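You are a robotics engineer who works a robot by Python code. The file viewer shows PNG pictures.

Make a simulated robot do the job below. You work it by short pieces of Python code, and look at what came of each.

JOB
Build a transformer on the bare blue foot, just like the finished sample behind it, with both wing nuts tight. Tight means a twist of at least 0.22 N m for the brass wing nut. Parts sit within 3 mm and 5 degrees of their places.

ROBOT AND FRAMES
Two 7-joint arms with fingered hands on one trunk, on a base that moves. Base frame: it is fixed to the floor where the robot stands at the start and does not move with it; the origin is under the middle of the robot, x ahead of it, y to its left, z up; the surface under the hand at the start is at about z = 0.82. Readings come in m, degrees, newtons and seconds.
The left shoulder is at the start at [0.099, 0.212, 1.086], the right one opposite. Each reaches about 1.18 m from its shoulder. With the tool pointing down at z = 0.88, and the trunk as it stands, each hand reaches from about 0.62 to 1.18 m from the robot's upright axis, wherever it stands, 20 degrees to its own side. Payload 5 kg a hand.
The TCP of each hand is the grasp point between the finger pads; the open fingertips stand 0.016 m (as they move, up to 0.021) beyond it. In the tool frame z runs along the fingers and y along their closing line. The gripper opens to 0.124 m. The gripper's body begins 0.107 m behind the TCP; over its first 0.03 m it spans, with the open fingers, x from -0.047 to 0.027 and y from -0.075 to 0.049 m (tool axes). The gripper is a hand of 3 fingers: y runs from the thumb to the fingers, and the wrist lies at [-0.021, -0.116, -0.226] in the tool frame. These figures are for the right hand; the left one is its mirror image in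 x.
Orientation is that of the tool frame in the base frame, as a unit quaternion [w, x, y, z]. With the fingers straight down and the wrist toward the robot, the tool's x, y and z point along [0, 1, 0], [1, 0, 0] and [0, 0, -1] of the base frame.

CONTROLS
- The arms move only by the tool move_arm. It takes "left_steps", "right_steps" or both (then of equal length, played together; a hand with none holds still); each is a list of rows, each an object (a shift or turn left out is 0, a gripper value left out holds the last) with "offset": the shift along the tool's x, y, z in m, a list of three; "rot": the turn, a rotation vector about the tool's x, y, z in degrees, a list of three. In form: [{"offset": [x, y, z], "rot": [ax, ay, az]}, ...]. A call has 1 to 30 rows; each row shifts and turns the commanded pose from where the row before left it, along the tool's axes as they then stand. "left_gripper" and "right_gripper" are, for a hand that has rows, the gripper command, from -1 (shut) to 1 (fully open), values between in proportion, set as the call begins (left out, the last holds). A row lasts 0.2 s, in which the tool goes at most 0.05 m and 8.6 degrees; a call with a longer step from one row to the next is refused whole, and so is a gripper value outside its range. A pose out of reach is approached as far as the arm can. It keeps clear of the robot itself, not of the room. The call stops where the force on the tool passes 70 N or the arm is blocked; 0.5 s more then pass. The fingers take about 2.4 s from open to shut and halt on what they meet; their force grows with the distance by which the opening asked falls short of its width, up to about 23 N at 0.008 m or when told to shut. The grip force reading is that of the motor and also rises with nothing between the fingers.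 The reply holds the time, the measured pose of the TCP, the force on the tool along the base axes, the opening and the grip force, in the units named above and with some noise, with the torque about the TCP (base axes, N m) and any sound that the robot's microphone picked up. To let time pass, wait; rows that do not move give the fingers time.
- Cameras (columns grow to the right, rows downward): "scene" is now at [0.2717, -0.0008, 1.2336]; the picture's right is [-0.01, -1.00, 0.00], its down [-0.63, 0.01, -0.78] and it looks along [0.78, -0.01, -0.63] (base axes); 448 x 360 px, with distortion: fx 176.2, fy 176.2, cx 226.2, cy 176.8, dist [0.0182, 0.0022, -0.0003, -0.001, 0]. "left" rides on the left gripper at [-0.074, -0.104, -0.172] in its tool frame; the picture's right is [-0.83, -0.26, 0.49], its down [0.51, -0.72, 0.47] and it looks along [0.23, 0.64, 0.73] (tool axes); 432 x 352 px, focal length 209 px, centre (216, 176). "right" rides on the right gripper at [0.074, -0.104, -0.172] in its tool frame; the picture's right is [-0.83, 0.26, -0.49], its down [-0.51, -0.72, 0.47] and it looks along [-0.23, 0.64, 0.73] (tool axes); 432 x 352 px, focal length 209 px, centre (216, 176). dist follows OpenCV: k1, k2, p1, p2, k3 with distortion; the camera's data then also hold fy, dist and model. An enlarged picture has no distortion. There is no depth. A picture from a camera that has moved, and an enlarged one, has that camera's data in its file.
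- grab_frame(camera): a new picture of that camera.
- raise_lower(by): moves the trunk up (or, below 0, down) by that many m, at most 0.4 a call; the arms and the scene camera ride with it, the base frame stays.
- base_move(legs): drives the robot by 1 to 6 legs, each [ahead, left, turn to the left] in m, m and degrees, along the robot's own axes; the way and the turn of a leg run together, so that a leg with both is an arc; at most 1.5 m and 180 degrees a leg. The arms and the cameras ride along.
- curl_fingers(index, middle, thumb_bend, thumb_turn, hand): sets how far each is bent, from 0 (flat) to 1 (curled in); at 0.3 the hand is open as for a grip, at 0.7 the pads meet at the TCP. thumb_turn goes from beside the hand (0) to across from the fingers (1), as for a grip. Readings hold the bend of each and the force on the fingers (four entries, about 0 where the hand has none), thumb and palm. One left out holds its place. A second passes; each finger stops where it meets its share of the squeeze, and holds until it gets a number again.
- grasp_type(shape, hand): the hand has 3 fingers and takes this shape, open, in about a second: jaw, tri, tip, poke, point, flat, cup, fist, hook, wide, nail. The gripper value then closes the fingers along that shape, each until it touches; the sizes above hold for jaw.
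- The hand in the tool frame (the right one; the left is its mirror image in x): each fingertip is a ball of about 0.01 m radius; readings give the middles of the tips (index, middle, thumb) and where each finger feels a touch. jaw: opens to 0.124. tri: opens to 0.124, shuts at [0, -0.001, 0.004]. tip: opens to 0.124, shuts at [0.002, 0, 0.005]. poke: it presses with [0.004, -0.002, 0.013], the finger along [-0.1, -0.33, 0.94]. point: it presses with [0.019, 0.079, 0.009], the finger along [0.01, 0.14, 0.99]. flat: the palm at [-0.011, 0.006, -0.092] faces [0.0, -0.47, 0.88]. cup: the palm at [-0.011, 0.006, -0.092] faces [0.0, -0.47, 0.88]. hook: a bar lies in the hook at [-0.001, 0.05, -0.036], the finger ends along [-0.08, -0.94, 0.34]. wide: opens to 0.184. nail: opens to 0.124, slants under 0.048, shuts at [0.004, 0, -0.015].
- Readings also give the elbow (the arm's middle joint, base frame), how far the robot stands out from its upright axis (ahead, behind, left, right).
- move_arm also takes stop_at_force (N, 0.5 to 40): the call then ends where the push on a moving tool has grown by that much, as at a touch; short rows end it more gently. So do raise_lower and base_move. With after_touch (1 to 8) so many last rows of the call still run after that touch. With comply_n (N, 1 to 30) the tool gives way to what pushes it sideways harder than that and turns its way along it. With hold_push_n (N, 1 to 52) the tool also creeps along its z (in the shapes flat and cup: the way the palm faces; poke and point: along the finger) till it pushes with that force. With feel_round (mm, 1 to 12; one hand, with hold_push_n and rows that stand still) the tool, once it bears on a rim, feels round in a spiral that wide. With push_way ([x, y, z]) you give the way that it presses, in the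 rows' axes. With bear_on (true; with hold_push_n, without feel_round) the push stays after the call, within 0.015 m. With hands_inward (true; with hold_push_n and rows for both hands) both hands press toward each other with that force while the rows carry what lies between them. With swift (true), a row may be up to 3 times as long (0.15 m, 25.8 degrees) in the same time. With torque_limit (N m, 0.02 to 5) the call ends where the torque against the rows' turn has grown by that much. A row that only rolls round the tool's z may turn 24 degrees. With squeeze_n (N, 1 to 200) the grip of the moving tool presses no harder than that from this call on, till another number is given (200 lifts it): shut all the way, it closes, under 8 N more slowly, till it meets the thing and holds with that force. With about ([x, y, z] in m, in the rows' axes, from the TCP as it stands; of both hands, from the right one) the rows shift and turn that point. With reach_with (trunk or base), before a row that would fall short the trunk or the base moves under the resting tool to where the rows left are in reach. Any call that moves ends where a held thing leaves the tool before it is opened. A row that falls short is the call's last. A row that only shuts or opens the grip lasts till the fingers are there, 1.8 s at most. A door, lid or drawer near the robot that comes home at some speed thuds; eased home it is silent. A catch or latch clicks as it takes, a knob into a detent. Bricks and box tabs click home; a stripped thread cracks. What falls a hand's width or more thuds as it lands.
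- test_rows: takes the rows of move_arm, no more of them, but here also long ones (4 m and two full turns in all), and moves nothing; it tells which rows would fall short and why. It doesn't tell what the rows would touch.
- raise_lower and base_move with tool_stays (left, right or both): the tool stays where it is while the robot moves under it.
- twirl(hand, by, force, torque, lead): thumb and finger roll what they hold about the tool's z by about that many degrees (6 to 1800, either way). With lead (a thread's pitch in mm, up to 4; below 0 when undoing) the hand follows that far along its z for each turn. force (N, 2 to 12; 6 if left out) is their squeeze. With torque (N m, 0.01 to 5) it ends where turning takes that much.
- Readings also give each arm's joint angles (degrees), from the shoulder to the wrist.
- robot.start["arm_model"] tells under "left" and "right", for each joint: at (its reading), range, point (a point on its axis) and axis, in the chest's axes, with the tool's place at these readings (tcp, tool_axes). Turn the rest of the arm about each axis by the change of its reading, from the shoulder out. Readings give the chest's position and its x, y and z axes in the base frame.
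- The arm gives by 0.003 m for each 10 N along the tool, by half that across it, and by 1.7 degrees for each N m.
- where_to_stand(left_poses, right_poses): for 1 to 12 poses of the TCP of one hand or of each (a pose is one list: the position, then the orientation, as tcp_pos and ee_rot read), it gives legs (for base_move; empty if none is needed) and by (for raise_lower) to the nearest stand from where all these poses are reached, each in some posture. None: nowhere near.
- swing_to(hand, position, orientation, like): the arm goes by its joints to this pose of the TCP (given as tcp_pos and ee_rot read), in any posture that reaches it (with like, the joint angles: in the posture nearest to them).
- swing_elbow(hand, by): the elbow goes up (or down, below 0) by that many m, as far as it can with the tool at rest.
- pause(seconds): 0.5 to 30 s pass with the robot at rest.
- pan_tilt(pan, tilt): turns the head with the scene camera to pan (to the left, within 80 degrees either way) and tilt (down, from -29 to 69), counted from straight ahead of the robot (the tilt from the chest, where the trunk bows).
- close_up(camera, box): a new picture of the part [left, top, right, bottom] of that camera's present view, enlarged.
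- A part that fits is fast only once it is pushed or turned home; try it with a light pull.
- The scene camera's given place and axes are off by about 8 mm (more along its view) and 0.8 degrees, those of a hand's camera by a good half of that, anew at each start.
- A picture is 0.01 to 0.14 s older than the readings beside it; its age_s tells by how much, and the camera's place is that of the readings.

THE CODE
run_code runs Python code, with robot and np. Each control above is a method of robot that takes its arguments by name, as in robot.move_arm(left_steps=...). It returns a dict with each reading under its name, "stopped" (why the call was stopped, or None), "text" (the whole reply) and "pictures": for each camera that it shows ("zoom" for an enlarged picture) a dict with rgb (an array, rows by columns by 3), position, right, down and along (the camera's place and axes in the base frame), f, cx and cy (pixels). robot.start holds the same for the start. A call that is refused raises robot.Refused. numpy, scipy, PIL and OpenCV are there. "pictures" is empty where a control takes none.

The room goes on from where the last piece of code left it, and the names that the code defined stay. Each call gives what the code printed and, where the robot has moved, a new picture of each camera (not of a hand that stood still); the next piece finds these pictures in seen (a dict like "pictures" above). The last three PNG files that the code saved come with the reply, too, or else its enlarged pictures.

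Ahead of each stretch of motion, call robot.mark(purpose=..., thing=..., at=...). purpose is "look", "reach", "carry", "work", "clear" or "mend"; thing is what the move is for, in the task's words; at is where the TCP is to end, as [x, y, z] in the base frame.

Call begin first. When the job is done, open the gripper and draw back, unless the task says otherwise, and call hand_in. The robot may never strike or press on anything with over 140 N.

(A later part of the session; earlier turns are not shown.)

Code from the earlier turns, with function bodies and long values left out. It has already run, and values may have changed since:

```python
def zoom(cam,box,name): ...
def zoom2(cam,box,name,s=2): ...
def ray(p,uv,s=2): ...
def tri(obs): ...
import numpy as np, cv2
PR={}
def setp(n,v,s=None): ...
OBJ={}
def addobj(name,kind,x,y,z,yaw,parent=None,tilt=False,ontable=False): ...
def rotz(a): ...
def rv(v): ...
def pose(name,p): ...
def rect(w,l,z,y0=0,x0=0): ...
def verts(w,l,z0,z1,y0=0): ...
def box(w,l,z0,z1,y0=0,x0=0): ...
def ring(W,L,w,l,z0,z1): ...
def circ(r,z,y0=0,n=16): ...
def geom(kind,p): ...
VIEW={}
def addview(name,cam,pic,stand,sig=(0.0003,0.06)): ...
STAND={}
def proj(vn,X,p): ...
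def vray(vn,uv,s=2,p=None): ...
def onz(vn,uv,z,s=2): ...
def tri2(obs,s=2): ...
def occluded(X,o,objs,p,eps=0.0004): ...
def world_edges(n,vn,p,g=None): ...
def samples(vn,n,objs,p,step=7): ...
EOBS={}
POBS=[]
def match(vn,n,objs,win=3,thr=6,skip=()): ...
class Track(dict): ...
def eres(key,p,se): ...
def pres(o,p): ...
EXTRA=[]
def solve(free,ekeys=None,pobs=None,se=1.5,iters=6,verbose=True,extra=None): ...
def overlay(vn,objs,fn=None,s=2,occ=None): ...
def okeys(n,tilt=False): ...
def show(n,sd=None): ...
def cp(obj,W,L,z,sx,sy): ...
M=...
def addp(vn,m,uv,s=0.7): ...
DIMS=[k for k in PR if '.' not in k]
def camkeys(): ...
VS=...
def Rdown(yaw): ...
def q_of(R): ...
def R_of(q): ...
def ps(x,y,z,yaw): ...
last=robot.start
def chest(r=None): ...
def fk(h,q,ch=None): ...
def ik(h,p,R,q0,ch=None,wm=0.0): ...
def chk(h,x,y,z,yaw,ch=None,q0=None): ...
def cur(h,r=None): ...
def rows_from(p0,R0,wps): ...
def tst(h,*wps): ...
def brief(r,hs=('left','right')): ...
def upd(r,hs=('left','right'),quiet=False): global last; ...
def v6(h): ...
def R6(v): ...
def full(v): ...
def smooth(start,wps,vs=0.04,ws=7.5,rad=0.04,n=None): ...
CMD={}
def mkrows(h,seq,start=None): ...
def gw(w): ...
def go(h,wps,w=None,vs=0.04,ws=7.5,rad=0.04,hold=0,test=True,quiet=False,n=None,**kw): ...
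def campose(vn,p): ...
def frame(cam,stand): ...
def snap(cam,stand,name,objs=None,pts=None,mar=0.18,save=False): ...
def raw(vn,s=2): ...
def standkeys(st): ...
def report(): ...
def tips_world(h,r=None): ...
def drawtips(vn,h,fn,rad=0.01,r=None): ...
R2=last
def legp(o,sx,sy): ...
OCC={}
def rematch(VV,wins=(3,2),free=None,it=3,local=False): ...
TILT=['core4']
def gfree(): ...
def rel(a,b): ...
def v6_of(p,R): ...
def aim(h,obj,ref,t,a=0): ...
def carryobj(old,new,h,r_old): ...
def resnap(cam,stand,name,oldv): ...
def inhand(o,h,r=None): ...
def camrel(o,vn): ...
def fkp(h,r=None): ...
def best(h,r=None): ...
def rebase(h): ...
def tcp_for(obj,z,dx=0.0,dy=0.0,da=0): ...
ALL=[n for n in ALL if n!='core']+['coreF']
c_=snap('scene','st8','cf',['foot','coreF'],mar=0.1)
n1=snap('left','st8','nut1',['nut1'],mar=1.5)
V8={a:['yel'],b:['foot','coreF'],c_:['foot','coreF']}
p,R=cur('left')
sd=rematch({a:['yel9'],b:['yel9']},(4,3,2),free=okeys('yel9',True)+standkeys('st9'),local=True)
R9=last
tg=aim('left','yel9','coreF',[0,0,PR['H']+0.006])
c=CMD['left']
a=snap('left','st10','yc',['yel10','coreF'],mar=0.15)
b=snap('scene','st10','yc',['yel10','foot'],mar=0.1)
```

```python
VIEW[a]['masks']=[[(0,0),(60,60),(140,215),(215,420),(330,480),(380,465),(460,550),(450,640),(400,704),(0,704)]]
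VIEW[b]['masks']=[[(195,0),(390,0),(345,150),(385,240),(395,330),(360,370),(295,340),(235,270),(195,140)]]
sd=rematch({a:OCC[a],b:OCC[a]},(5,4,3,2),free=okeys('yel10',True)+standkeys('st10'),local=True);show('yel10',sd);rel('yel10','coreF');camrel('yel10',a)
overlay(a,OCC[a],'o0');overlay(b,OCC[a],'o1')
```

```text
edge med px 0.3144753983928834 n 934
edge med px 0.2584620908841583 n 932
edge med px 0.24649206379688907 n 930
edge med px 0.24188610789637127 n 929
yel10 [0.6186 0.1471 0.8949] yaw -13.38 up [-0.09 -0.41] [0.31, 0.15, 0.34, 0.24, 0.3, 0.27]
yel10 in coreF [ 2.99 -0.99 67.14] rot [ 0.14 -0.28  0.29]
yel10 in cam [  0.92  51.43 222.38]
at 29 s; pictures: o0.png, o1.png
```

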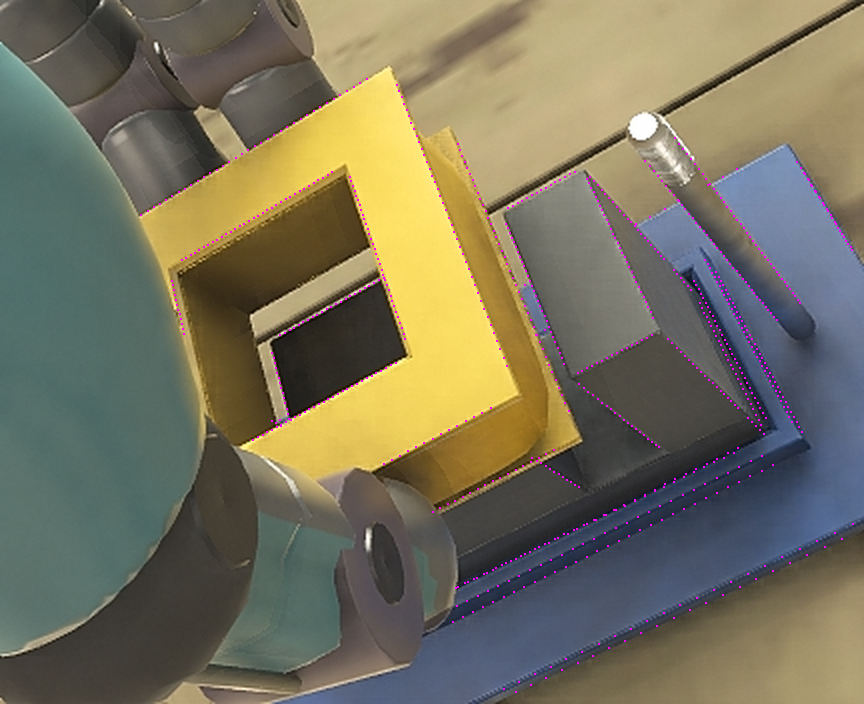

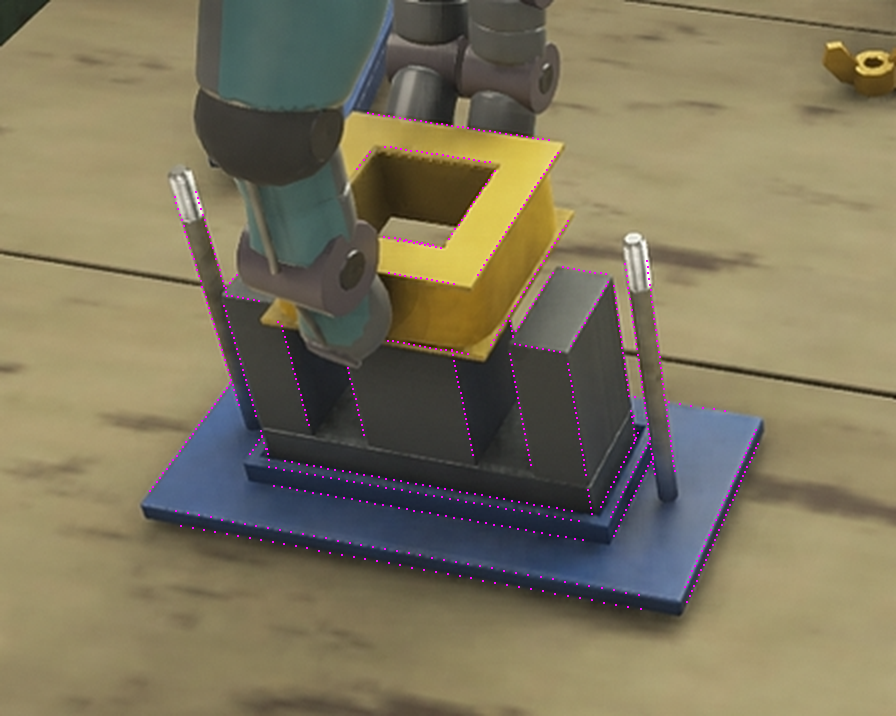

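```python
TILT.remove('coreF');PR['coreF.rx']=PR['coreF.ry']=0
ks=[k for k in EOBS if k[0][:3] in('st8',) or k[0][:4]=='st10']
sd=solve(okeys('coreF')+okeys('yel10',True)+standkeys('st10')+standkeys('st8'),ekeys=ks,pobs=[],iters=5);rel('coreF','foot');rel('yel10','coreF')
def insert(h,t1,depth,force=6,step=0.005,pre=None):
    n=int(np.ceil(depth/step));seq=([] if pre is None else [pre])+[t1]+[t1-np.r_[0,0,depth*k/n,0,0,0] for k in range(1,n+1)]
    r=upd(robot.move_arm(**{h+'_steps':mkrows(h,seq)},stop_at_force=force),(h,));print('fk',fkp(h),'best',best(h))
    if r['stopped']: rebase(h)
    else: CMD[h]=seq[-1].copy()
    return r
t1=aim('left','yel10','coreF',[0,0,PR['H']+0.003]);print(t1-CMD['left'],best('left'))
r=insert('left',t1,0.0535,6)
```

```text
edge med px 0.27323697018929 n 1740
coreF in foot [-0.    0.39  7.46] rot [ 0.    0.   -0.41]
yel10 in coreF [ 3.22 -0.96 67.01] rot [0.46 0.02 0.35]
[-0.0029  0.0019 -0.0019 -0.3474 -0.4512  0.0926] [0.6203 0.1446 0.9154]
t 32.1 stopped: stopped in row 12 (left hand): the force on the tool changed by as much as was asked; the commanded pose now lies on the row's line, as far along as the tool got
  left [0.6158 0.1483 0.8636] yaw -13.97 tilt [-0.15 -0.55] F [4.1, -0.2, -1.6] M [-0.02, -0.1, 0.12] w 0.0534 g 15.7 ff [11.1, 6.7, 0.0, 0.1, 13.9, 0.1]
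     tips [[-0.0086, 0.037, 0.0047], [0.0149, 0.0357, 0.0056], [0.0, -0.0396, 0.0027]] q [93.6, 50.1, -51.0, 125.2, 52.1, -87.1, 47.5]
  extra {'left_touch': [[-0.0095, 0.0292, 0.0051], [0.0148, 0.0293, 0.0049], [-0.0003, -0.0315, 0.0023]], "left joints allow a turn about the tool's z of": [220.0, -110.0], 'stopped in row 12 (left hand)': "the force on the tool changed by as much as was asked; the commanded pose now lies on the row's line, as far along as the tool got"}
fk [0.6163 0.1484 0.8633] best [0.6162 0.1479 0.8635]
at 32 s; pictures: scene, left
```

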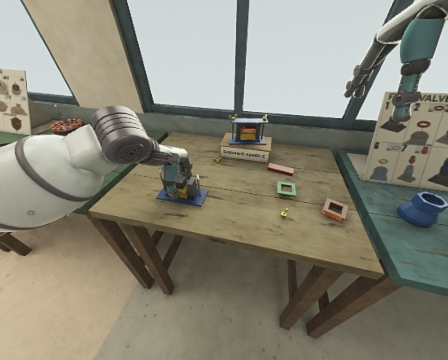

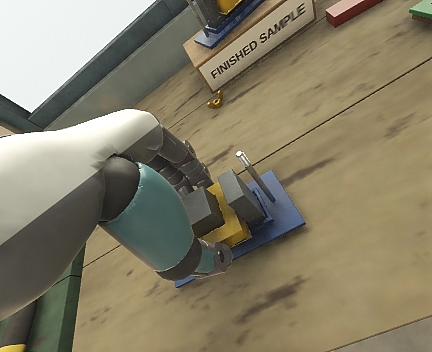

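```python
robot.mark(purpose='clear',thing='yellow coil',at=[0.616,0.148,0.94])
r=go('left',[CMD['left']],w=0.08,n=1,test=False,quiet=True)
c=CMD['left'];tg=tcp_for('strap',0.89,0.002)
robot.mark(purpose='reach',thing='blue strap',at=tg[:3].tolist())
r=go('left',[(c[0],c[1],0.965,c[3]),(tg[0],tg[1],0.965,tg[3]),tg],w=0.07,vs=0.035,rad=0.035)
addobj('yelF','yel',0,0,0.0155,0,parent='coreF')
ALL=[n for n in ALL if n!='yel']+['yelF'];AS=['foot','coreF','yelF']
a=snap('left','st11','cf',AS,mar=0.05);b=snap('scene','st11','cf',AS,mar=0.1);s_=snap('left','st11','strap',['strap'],mar=0.1)
overlay(a,AS,'o0');overlay(b,AS,'o1');overlay(s_,['strap'],'o2')
```

```text
t 37.8 stopped: None
  left [0.8218 0.2343 0.8869] yaw -91.83 tilt [-0.23  0.12] F [-0.3, -0.4, -0.5] M [0.01, 0.02, 0.04] w 0.07 g 0.0 ff [0.0, 0.0, 0.0, 0.0, 0.1, 0.0]
     tips [[-0.0087, 0.045, 0.0051], [0.0162, 0.0441, 0.0051], [0.0, -0.0459, 0.0036]] q [109.1, 31.2, -47.5, 58.5, 94.5, -96.9, -67.1]
  extra {"left joints allow a turn about the tool's z of": [40.0, -250.0]}
  cmd-meas mm [ 1.1 -0.9  3.1] [-0.07 -0.12 -0.23]
at 38 s; pictures: scene, left, o0.png, o1.png, o2.png
```

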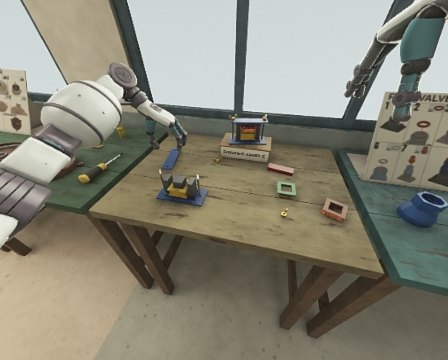

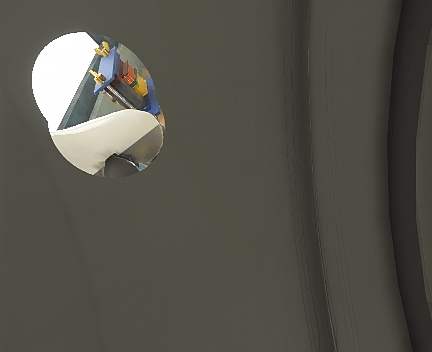

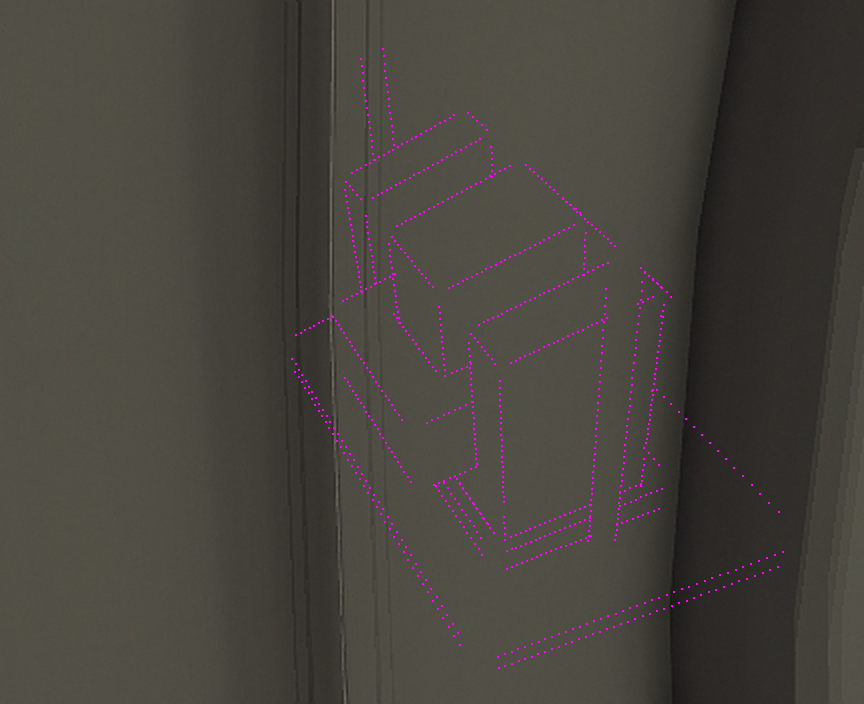

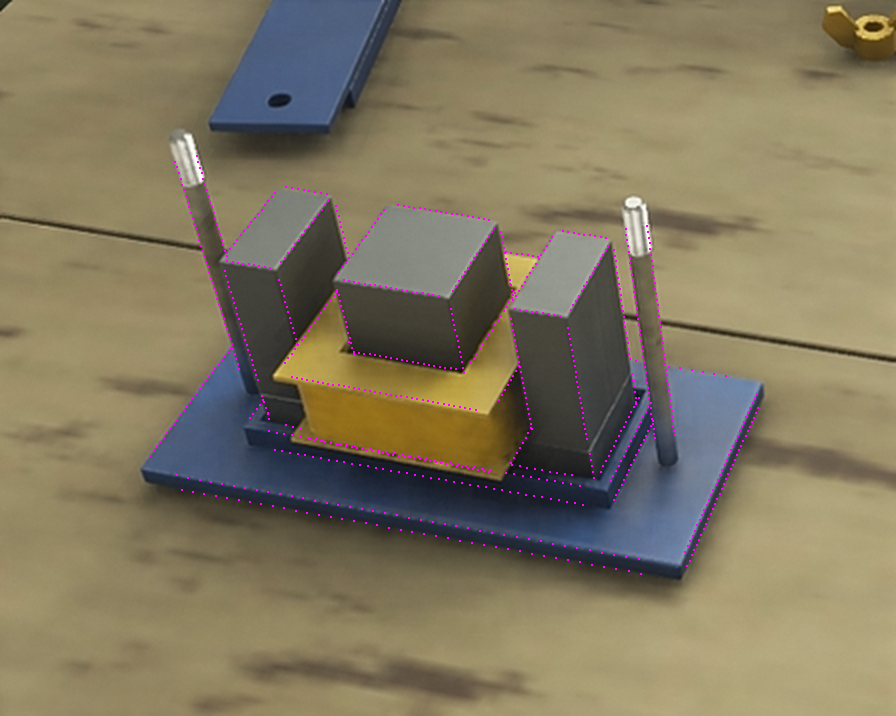

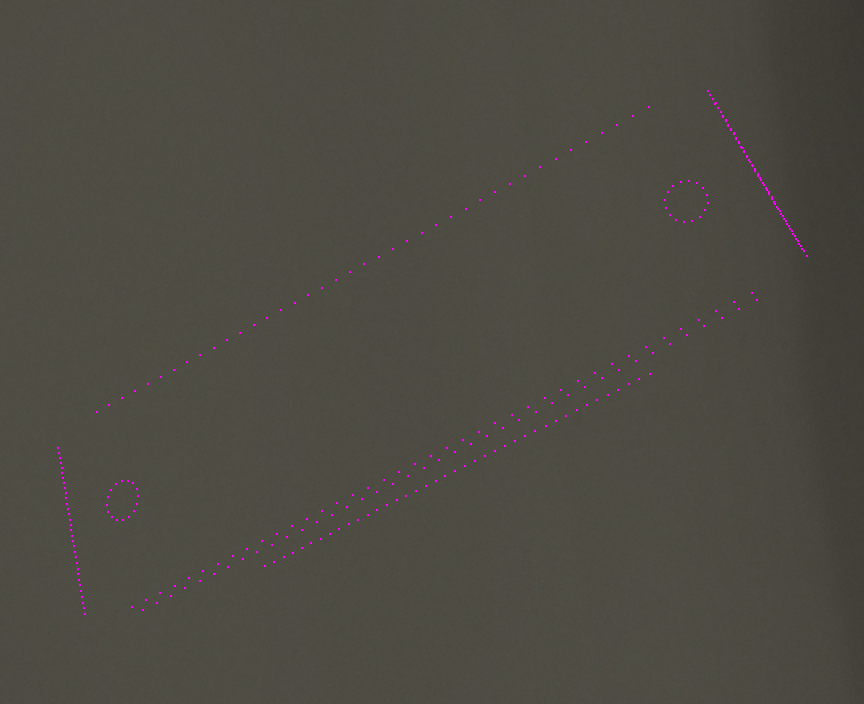

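```python
OCC[b]=AS
sd=rematch({b:AS},(3,2),free=okeys('yelF')+okeys('coreF')+standkeys('st11'),local=True);rel('coreF','foot');rel('yelF','coreF');V11=b
rebase('right')
tg=tcp_for('green',0.872,-0.002,0,-90)
robot.mark(purpose='reach',thing='green spacer',at=tg[:3].tolist())
r=go('right',[(tg[0]-0.005,tg[1]-0.005,0.95,-85),tg],w=0.086,rad=0.08,squeeze_n=12)
a=snap('right','st12','green',['green'],mar=0.3);b=snap('scene','st12','green',['green'],mar=1.0)
overlay(a,['green'],'o0');overlay(b,['green'],'o1')
```

```text
edge med px 0.26754018472691554 n 435
edge med px 0.2680478161260683 n 416
coreF in foot [-1.48 -0.04  8.46] rot [0.   0.   0.01]
yelF in coreF [-2.73 -0.93 17.79] rot [ 0.    0.   -0.32]
t 41.5 stopped: None
  right [ 0.6291 -0.1977  0.871 ] yaw -103.33 tilt [ 0.07 -0.35] F [0.1, 0.5, -0.3] M [-0.02, 0.0, 0.0] w 0.0862 g 0.1 ff [0.1, 0.0, 0.0, 0.0, 0.1, 0.0]
     tips [[0.008, 0.0513, 0.0054], [-0.0148, 0.052, 0.0054], [-0.0002, -0.0531, 0.0044]] q [147.6, 32.6, -117.8, 103.3, -83.1, 107.6, -12.5]
  extra {"right joints allow a turn about the tool's z of": [200.0, -150.0]}
  cmd-meas mm [ 2. -2.  1.] [-0.1   0.35  0.07]
at 42 s; pictures: scene, right, o0.png, o1.png
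```

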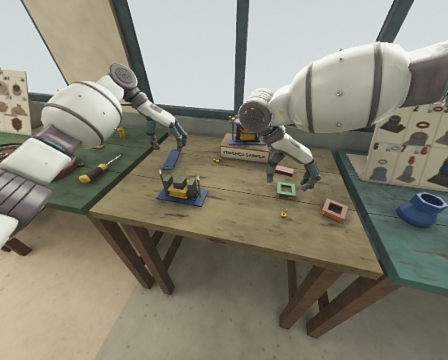

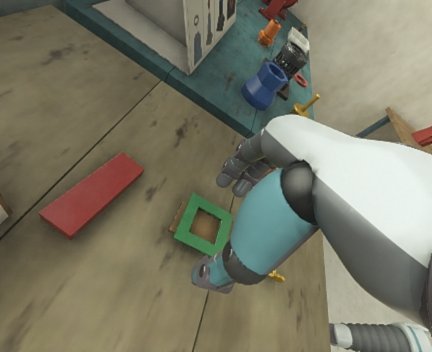

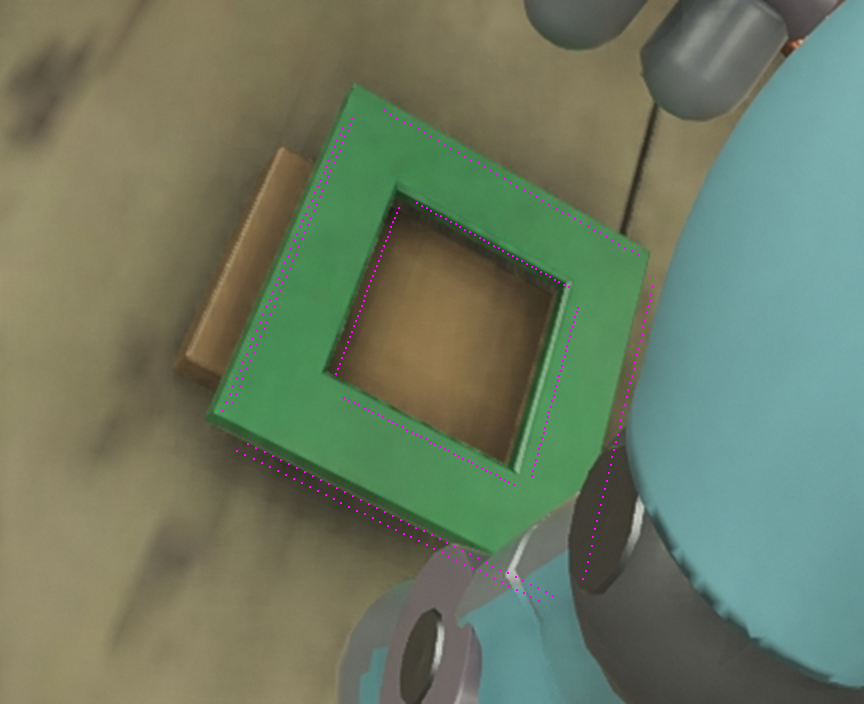

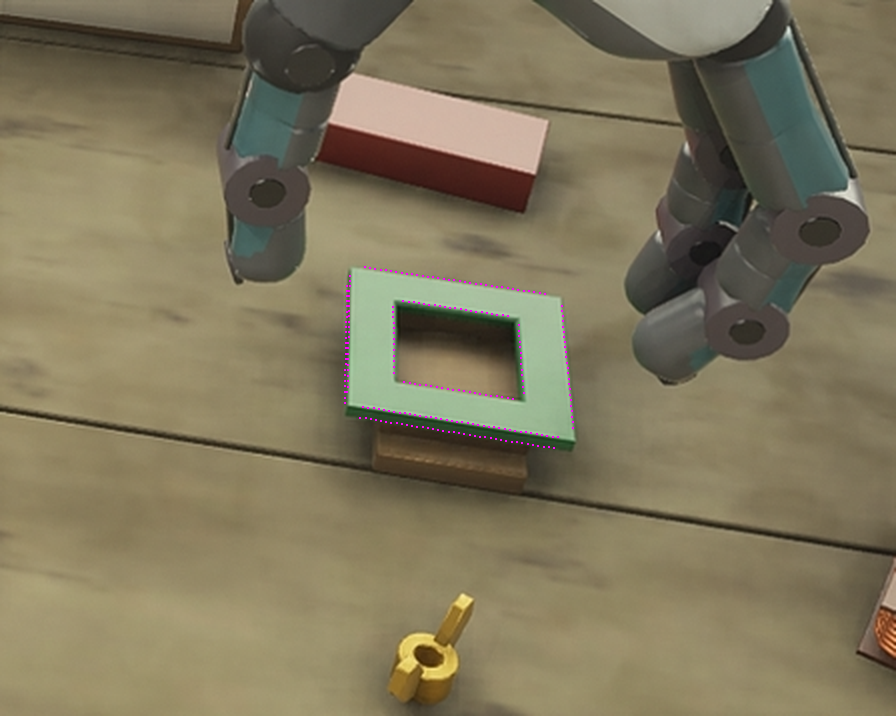

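```python
for k in list(EOBS):
    if k[0]==V11: EOBS.pop(k)
PR['coreF.z']=0.0074;PR['yelF.z']=0.0155;PR['yelF.x']=-0.001
for sx,sy,uv in ((1,-1,(355,85)),(-1,-1,(650,252)),(1,1,(207,413))): addp(a,cp('green','gW','gL',['gh'],sx,sy),uv,1.0)
for sx,sy,uv in ((1,-1,(398,184)),(-1,-1,(572,282)),(-1,1,(517,473)),(1,1,(323,371))): addp(a,cp('green','gw','gl',['gh'],sx,sy),uv,1.5)
VIEW[a]['masks']=[[(864,0),(700,160),(625,420),(565,490),(440,540),(335,640),(335,704),(864,704)]]
ba=snap('right','st12','bar',['bar'],mar=0.3)
def gfree(): return DIMS+camkeys()+['ep.x','ep.y','ep.a']+sum([okeys(n,n in TILT) for n in OBJ if (n[0]!='S' or n=='Sfoot') and n!='yelF'],[])+['Sstrap.z']
for k in list(EOBS):
    if k[0][:4]=='st10' and k[1]=='coreF': EOBS.pop(k)
sd=solve(gfree(),iters=3)
V12={a:['green'],ba:['bar']}
sd=rematch(V12,(8,5,3));VS.update(V12)
sd=rematch({k:v for k,v in VS.items() if v[0] in('green','bar','cop')},(3,2))
report();print({k:round(PR[k]*(1000 if k[-2]=='t' else 1),2) for k in standkeys('st12')})
overlay(a,['green'],'o0');overlay(ba,['bar'],'o1')
tw=tips_world('right');v=snap('right','st12','tips',pts=np.r_[tw[:2]+0.015,tw[:2]-0.015]);drawtips(v,'right','o2')
```

```text
edge med px 0.24796208238335082 n 13495
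pt rms 0.915930493535466
edge med px 0.24769561162367415 n 13845
pt rms 0.9195216092447962
edge med px 0.24647770137492953 n 13845
pt rms 0.9200027959714454
edge med px 0.24558505747936094 n 13845
pt rms 0.920210550538503
edge med px 0.24696520779271186 n 13867
pt rms 0.9184002856623726
edge med px 0.24522659085636184 n 13831
pt rms 0.91895700413082
{'zt': 819.6, 'fw': 71.6, 'fl': 155.8, 'fh': 5.6, 'rw': 41.6, 'rl': 105.9, 'rh': 7.4, 'iw': 35.5, 'il': 98.0, 'sy': 62.2, 'sh': 97.0, 'sr': 2.7, 'T': 31.7, 'L': 95.8, 'H': 62.3, 'leg': 15.6, 'mid': 31.6, 'yoke': 15.4, 'bh': 15.6, 'yW': 60.1, 'yL': 60.2, 'yw': 34.6, 'yl': 34.9, 'yh': 22.8, 'cW': 60.0, 'cL': 59.7, 'cw': 35.1, 'cl': 35.3, 'ch': 18.9, 'ft': 1.2, 'gW': 60.0, 'gL': 59.9, 'gw': 34.8, 'gl': 34.9, 'gh': 4.2, 'pw': 39.8, 'pl': 150.1, 'pt': 3.6, 'lh': 8.2, 'll': 96.0, 'lt': 2.0, 'hr': 3.9, 'nr': 7.0, 'nh': 10.1, 'ni': 3.0, 'wr': 17.0, 'wh': 21.0, 'wt': 3.0}
foot [0.6154 0.1481 0.8196] yaw -13.31 up [0. 0.] [0.37, 0.36, 0.0, 0.07, 0.0, 0.0]
core [0.6161 0.3065 0.8196] yaw -81.42 up [0. 0.] [0.45, 0.42, 0.0, 0.08, 0.0, 0.0]
yel [0.7287 0.1279 0.8196] yaw -28.88 up [0. 0.] [0.38, 0.37, 0.0, 0.11, 0.0, 0.0]
strap [0.8253 0.233  0.8196] yaw -91.95 up [0. 0.] [0.47, 0.44, 0.0, 0.09, 0.0, 0.0]
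bar [ 0.7465 -0.2111  0.8196] yaw -24.80 up [0. 0.] [0.46, 0.42, 0.0, 0.1, 0.0, 0.0]
green [ 0.6288 -0.2006  0.8339] yaw -13.48 up [0. 0.] [0.43, 0.4, 2.03, 0.1, 0.0, 0.0]
cop [ 0.5419 -0.323   0.8196] yaw -36.30 up [0. 0.] [0.53, 0.49, 0.0, 0.1, 0.0, 0.0]
nut1 [0.809  0.0389 0.8196] yaw 0.00 up [0. 0.] [0.55, 0.45, 0.0, 30.0, 0.0, 0.0]
nut2 [ 0.5275 -0.1681  0.8196] yaw 0.00 up [0. 0.] [0.47, 0.48, 0.0, 30.0, 0.0, 0.0]
core4 [0.6152 0.1526 0.8456] yaw -12.18 up [ 2.09 -0.52] [0.47, 0.39, 2.06, 0.19, 0.16, 0.21]
core5 [0.616  0.1463 0.8352] yaw -13.63 up [0.01 0.22] [0.51, 0.4, 2.08, 0.22, 0.18, 0.24]
core6 [0.6155 0.1483 0.8279] yaw -13.21 up [-0.39  0.45] [0.51, 0.41, 2.1, 0.23, 0.21, 0.27]
core7 [0.6152 0.1484 0.8272] yaw -13.22 up [0.58 0.07] [0.75, 0.41, 2.1, 0.23, 0.24, 0.47]
coreF [0.6157 0.1486 0.8269] yaw -13.74 up [0. 0.] [0.14, 0.12, 0.26, 0.16, 0.0, 0.0]
yel9 [0.7251 0.1297 0.8192] yaw -28.97 up [-0.11 -0.23] [0.85, 0.7, 2.16, 0.22, 0.27, 0.35]
yel10 [0.6184 0.1468 0.8943] yaw -13.38 up [-0.07 -0.43] [0.5, 0.4, 2.06, 0.25, 0.31, 0.28]
yelF [0.6145 0.1479 0.8424] yaw -14.06 up [0. 0.] [0.0, 0.0, 0.0, 0.0, 0.0, 0.0]
{'scene.t0': -0.0032, 'scene.r0': -0.4602, 'scene.t1': -0.006, 'scene.r1': -0.207, 'scene.t2': -0.0049, 'scene.r2': -0.0757, 'scene.f': -0.0015, 'left.t0': 0.0053, 'left.r0': -0.0428, 'left.t1': 0.0026, 'left.r1': 0.1683, 'left.t2': 0.0009, 'left.r2': 0.2321, 'left.f': -0.0042, 'right.t0': -0.0022, 'right.r0': 0.2146, 'right.t1': 0.0006, 'right.r1': 0.0664, 'right.t2': -0.0059, 'right.r2': 0.1059, 'right.f': -0.0001} 0.0003074595945858892 -0.00025866286019711774 0.05826384143976437
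{'st12.right.t0': 0.24, 'st12.right.r0': -0.03, 'st12.right.t1': 0.09, 'st12.right.r1': -0.03, 'st12.right.t2': -0.36, 'st12.right.r2': -0.02, 'st12.scene.t0': 0.0, 'st12.scene.r0': 0.0, 'st12.scene.t1': 0.0, 'st12.scene.r1': 0.0, 'st12.scene.t2': 0.0, 'st12.scene.r2': 0.0}
at 42 s; pictures: o0.png, o1.png, o2.png
```

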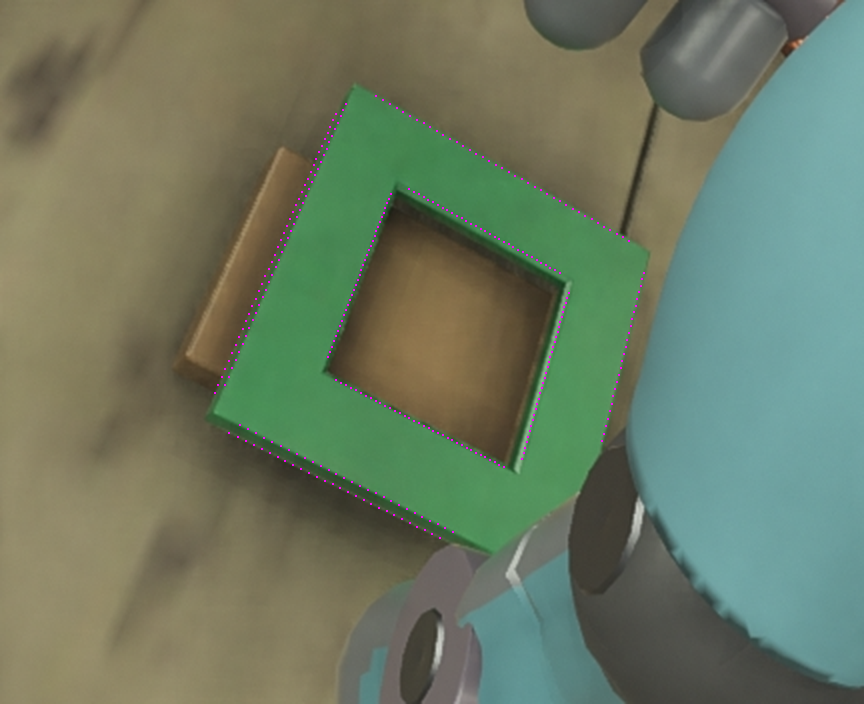

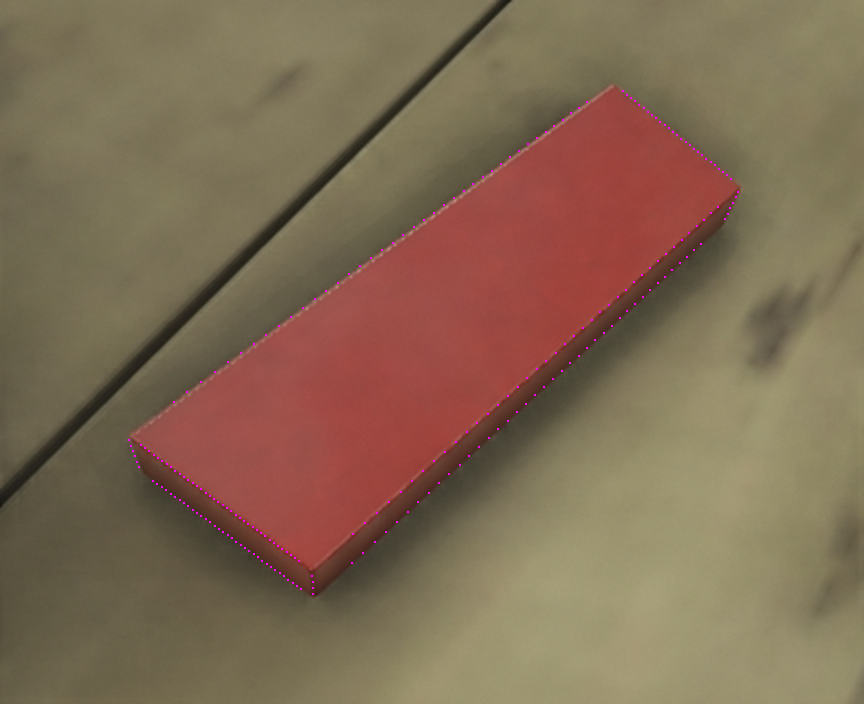

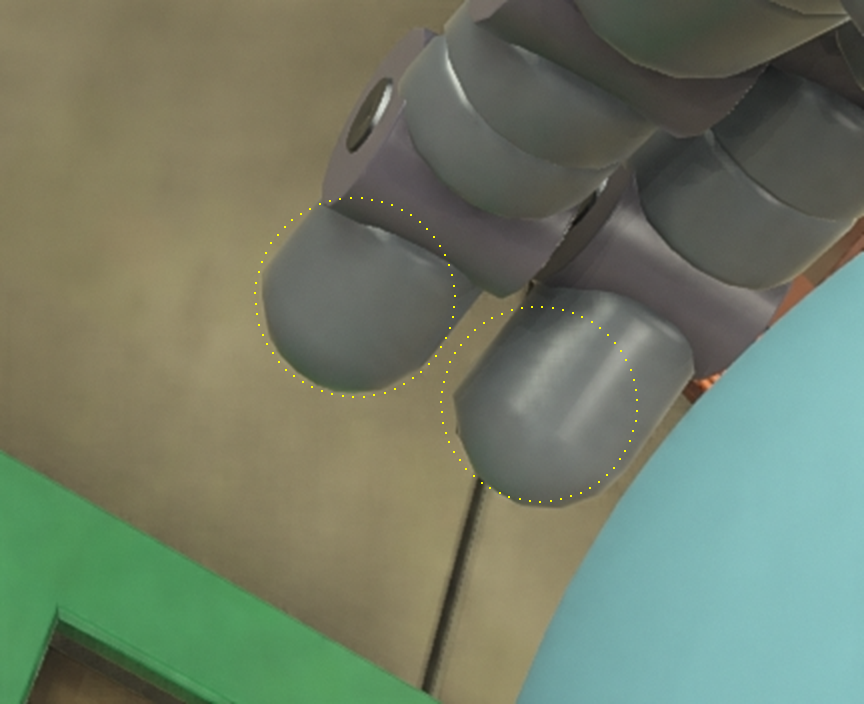

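```python
def tipres(vn,X,uv,sig):
    def f(p):
        v=VIEW[vn];c=v['cam'];R,t=STAND[v['stand']+'.'+c]
        t=t+R@np.array([p[f'{c}.t{i}'] for i in range(3)]);R=R@rv([p[f'{c}.r{i}'] for i in range(3)])
        Y=(X-t)@R;pic=v['pic'];f_=pic['f']*(1+p[c+'.f'])
        return (np.array([pic['cx']+f_*Y[0]/Y[2],pic['cy']+f_*Y[1]/Y[2]])-np.array(uv)/2)/sig
    return f
twl=tips_world('left',R2);twr=tips_world('right')
EXTRA[:]=[tipres('st2_l_tips',twl[0],(550,320),5),tipres('st2_l_tips',twl[1],(345,435),5),tipres('st12_r_tips',twr[0],(352,300),5),tipres('st12_r_tips',twr[1],(548,415),5)]
print([np.round(f(PR),2) for f in EXTRA])
sd=solve(gfree(),iters=4);print([np.round(f(PR),2) for f in EXTRA]);print(PR['zt'],sd['zt']);show('green',sd);show('foot',sd)
print({k:round(PR[k],4) for k in camkeys() if k.count('.')==1})
drawtips(b,'right','o1',0.009)
```

```text
[array([-1.66, -2.58]), array([-0.62, -3.13]), array([0.45, 0.  ]), array([-0.74, -0.85])]
edge med px 0.24518310084578882 n 13831
pt rms 0.9246897024064397
[array([-0.65, -1.3 ]), array([ 0.43, -1.92]), array([-0.13,  0.76]), array([-1.38, -0.17])]
0.8214844358417961 0.000784246388330358
green [ 0.6289 -0.2006  0.8357] yaw -13.50 up [0. 0.] [0.41, 0.37, 0.79, 0.1, 0.0, 0.0]
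foot [0.6156 0.1479 0.8215] yaw -13.33 up [0. 0.] [0.35, 0.33, 0.0, 0.07, 0.0, 0.0]
{'scene.t0': -0.0032, 'scene.r0': -0.4529, 'scene.t1': -0.0075, 'scene.r1': -0.1908, 'scene.t2': -0.0056, 'scene.r2': -0.0641, 'scene.f': -0.0015, 'left.t0': 0.0043, 'left.r0': -0.0229, 'left.t1': 0.0014, 'left.r1': 0.1759, 'left.t2': -0.0001, 'left.r2': 0.2461, 'left.f': -0.004, 'right.t0': -0.0017, 'right.r0': 0.2111, 'right.t1': -0.0002, 'right.r1': 0.0632, 'right.t2': -0.007, 'right.r2': 0.1245, 'right.f': -0.0}
at 42 s; pictures: o1.png
```

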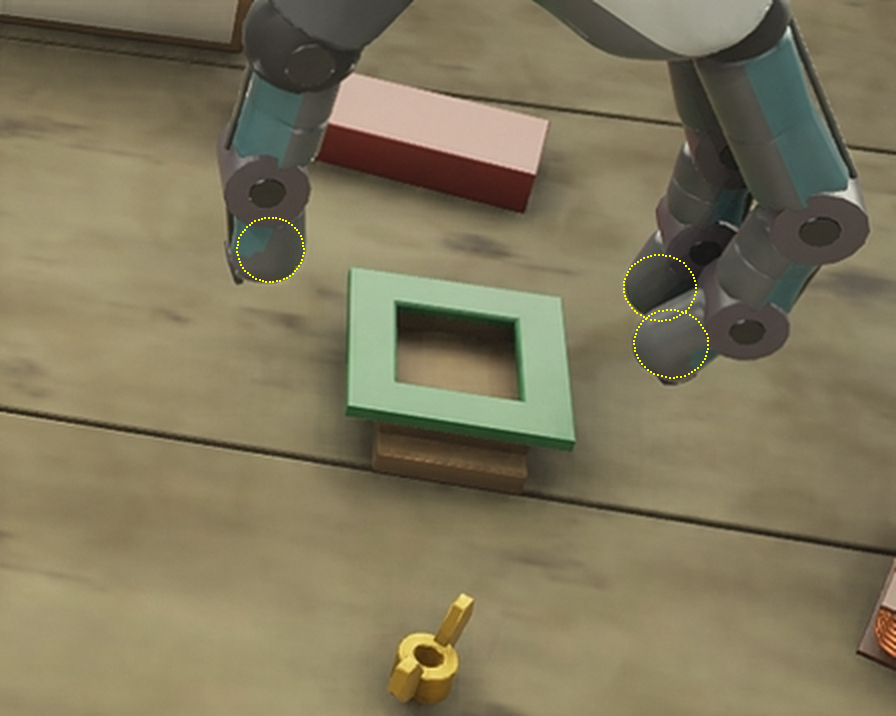

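```python
rebase('right')
tg=tcp_for('green',0.8413,-0.002,0,-90)
robot.mark(purpose='reach',thing='green spacer',at=tg[:3].tolist())
r=go('right',[tg],vs=0.02);print(best('right'))
```

```text
t 42.7 stopped: None
  right [ 0.6318 -0.1991  0.8415] yaw -103.33 tilt [0.03 0.23] F [0.0, -0.1, 0.2] M [-0.02, 0.01, -0.01] w 0.0862 g 0.1 ff [0.0, 0.0, 0.1, 0.1, 0.0, 0.0]
     tips [[0.008, 0.0513, 0.0054], [-0.0148, 0.052, 0.0054], [-0.0002, -0.0531, 0.0044]] q [145.3, 32.7, -118.4, 102.9, -85.0, 105.8, -12.4]
  extra {"right joints allow a turn about the tool's z of": [200.0, -150.0]}
  cmd-meas mm [-0.9 -1.9 -0.2] [-0.17 -0.23  0.03]
[ 0.6322 -0.2002  0.8419]
at 43 s; pictures: scene, right
```

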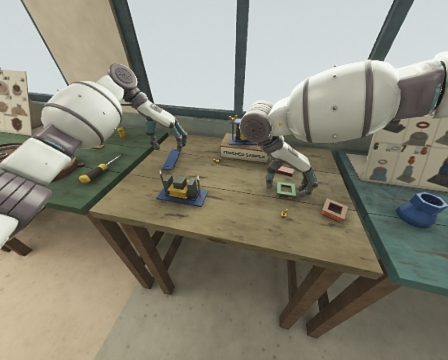

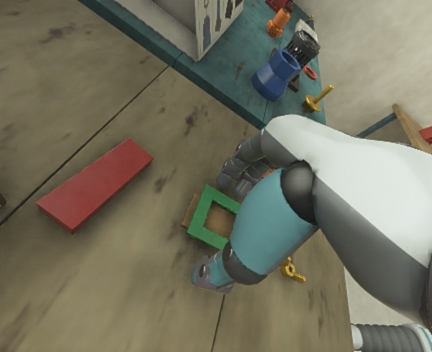

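```python
r=go('right',[CMD['right']],w=0,n=1,test=False,squeeze_n=12)
a=snap('right','st13','green',['green'],mar=0.5);b=snap('scene','st13','green',['green'],mar=1.0)
overlay(a,['green'],'o0');overlay(b,['green'],'o1')
```

```text
t 44.8 stopped: None
  right [ 0.6332 -0.2001  0.8418] yaw -103.33 tilt [0.15 0.33] F [0.4, 0.4, -0.1] M [-0.03, 0.02, 0.02] w 0.0523 g 12.2 ff [7.5, 4.3, 0.1, 0.0, 11.7, 0.1]
     tips [[0.0074, 0.0347, 0.0046], [-0.0141, 0.0353, 0.0049], [-0.0004, -0.0397, 0.0049]] q [145.3, 32.7, -118.3, 102.9, -85.1, 105.8, -12.3]
  extra {'left_mean force': [0.16, 0.08, 0.18], 'right_mean force': [-0.14, 0.01, -0.16], 'right_touch': [[0.008, 0.0283, 0.0045], [-0.0152, 0.0283, 0.0045], [0.0004, -0.0317, 0.0043]], "right joints allow a turn about the tool's z of": [200.0, -150.0]}
  cmd-meas mm [-2.3 -0.9 -0.5] [-0.17 -0.33  0.15]
at 45 s; pictures: scene, right, o0.png, o1.png
```

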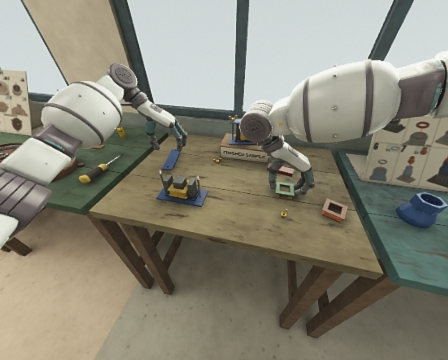

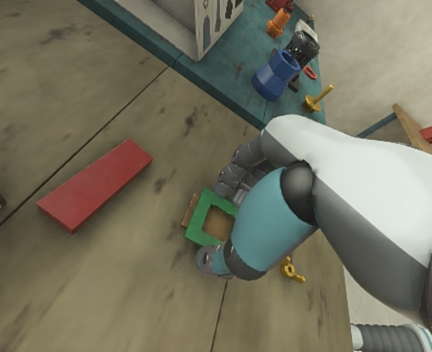

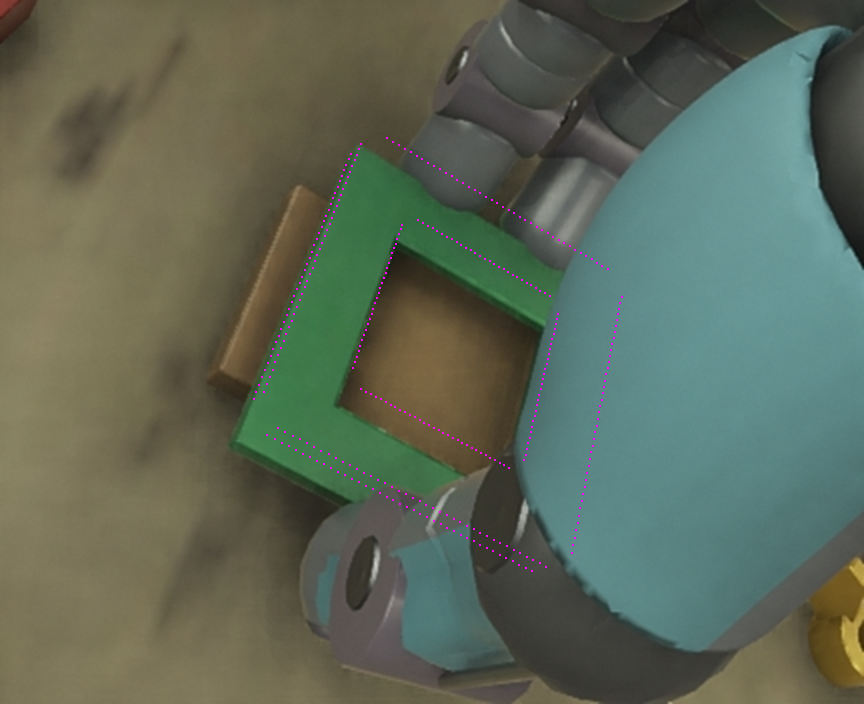

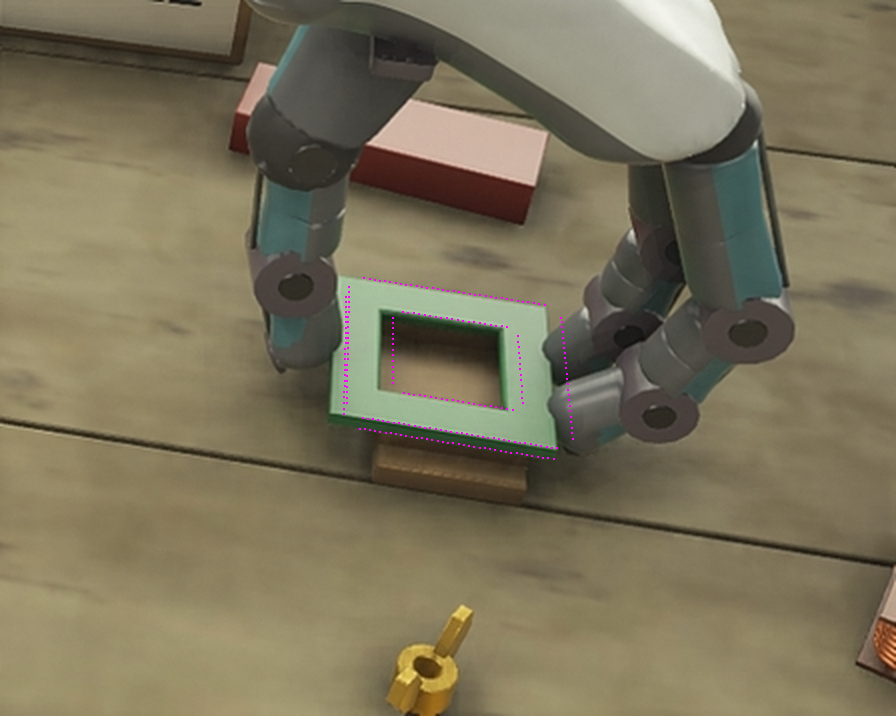

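```python
Rg,tg_=pose('green',PR);addobj('g13','green',*(tg_+Rg@np.array([0,0.004,0])),-103.5);TILT.append('g13')
VIEW[a]['masks']=[[(864,0),(430,0),(400,170),(470,215),(565,275),(515,450),(440,490),(370,490),(295,560),(295,704),(864,704)]]
VIEW[b]['masks']=[[(240,0),(440,80),(350,180),(345,360),(260,380)],[(540,330),(620,150),(800,150),(800,460),(560,460)]]
OCC[a]=OCC[b]=['g13']
sd=rematch({a:['g13'],b:['g13']},(6,4,3,2),free=okeys('g13',True)+standkeys('st13'),local=True);show('g13',sd);inhand('g13','right');camrel('g13',a);A13=a
R13=last;rebase('right')
tg=aim('right','g13','coreF',[0,0,PR['H']+0.006]);print(tg)
robot.mark(purpose='carry',thing='green spacer',at=[float(tg[0]),float(tg[1]),0.874])
c=CMD['right']
r=go('right',[(c[0],c[1],0.96,c[3]),np.r_[tg[:2],0.96,tg[3:]],tg],vs=0.035,rad=0.04)
carryobj('g13','g14','right',R13);R14=last
a=snap('right','st14','gc',['g14','foot'],mar=0.0);b=snap('scene','st14','gc',['g14','foot'],mar=0.1)
OCC[a]=OCC[b]=['g14']+AS
overlay(a,OCC[a],'o0');overlay(b,OCC[a],'o1')
```

```text
edge med px 0.6148118276898721 n 179
edge med px 0.43419054477674557 n 179
edge med px 0.36883280528756823 n 179
edge med px 0.20525533830737236 n 159
g13 [ 0.6298 -0.196   0.8352] yaw -104.09 up [0.28 0.11] [0.64, 0.66, 0.97, 0.33, 0.33, 0.49]
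g13 in tool [-4.27 -3.13  6.57]
g13 in cam [  3.01  51.54 220.33]
[  0.6204   0.1517   0.9043 -13.0011   0.4303   0.4428]
t 49.1 stopped: None
  right [0.6223 0.1521 0.9055] yaw -13.65 tilt [-0.88  0.19] F [-0.1, -0.2, -1.1] M [0.01, 0.0, -0.01] w 0.0522 g 12.4 ff [7.5, 4.4, 0.0, 0.1, 11.9, 0.0]
     tips [[0.0074, 0.0347, 0.0046], [-0.0141, 0.0353, 0.0049], [-0.0004, -0.0397, 0.0049]] q [147.5, 10.9, -107.0, 106.1, -107.8, 83.4, -69.4]
  extra {'right_touch': [[0.0094, 0.0278, 0.0047], [-0.0146, 0.0282, 0.0049], [0.0001, -0.032, 0.0042]], "right joints allow a turn about the tool's z of": [280.0, -80.0]}
  cmd-meas mm [-1.9 -0.4 -1.2] [ 0.65  0.24 -0.43]
at 49 s; pictures: scene, right, o0.png, o1.png
```

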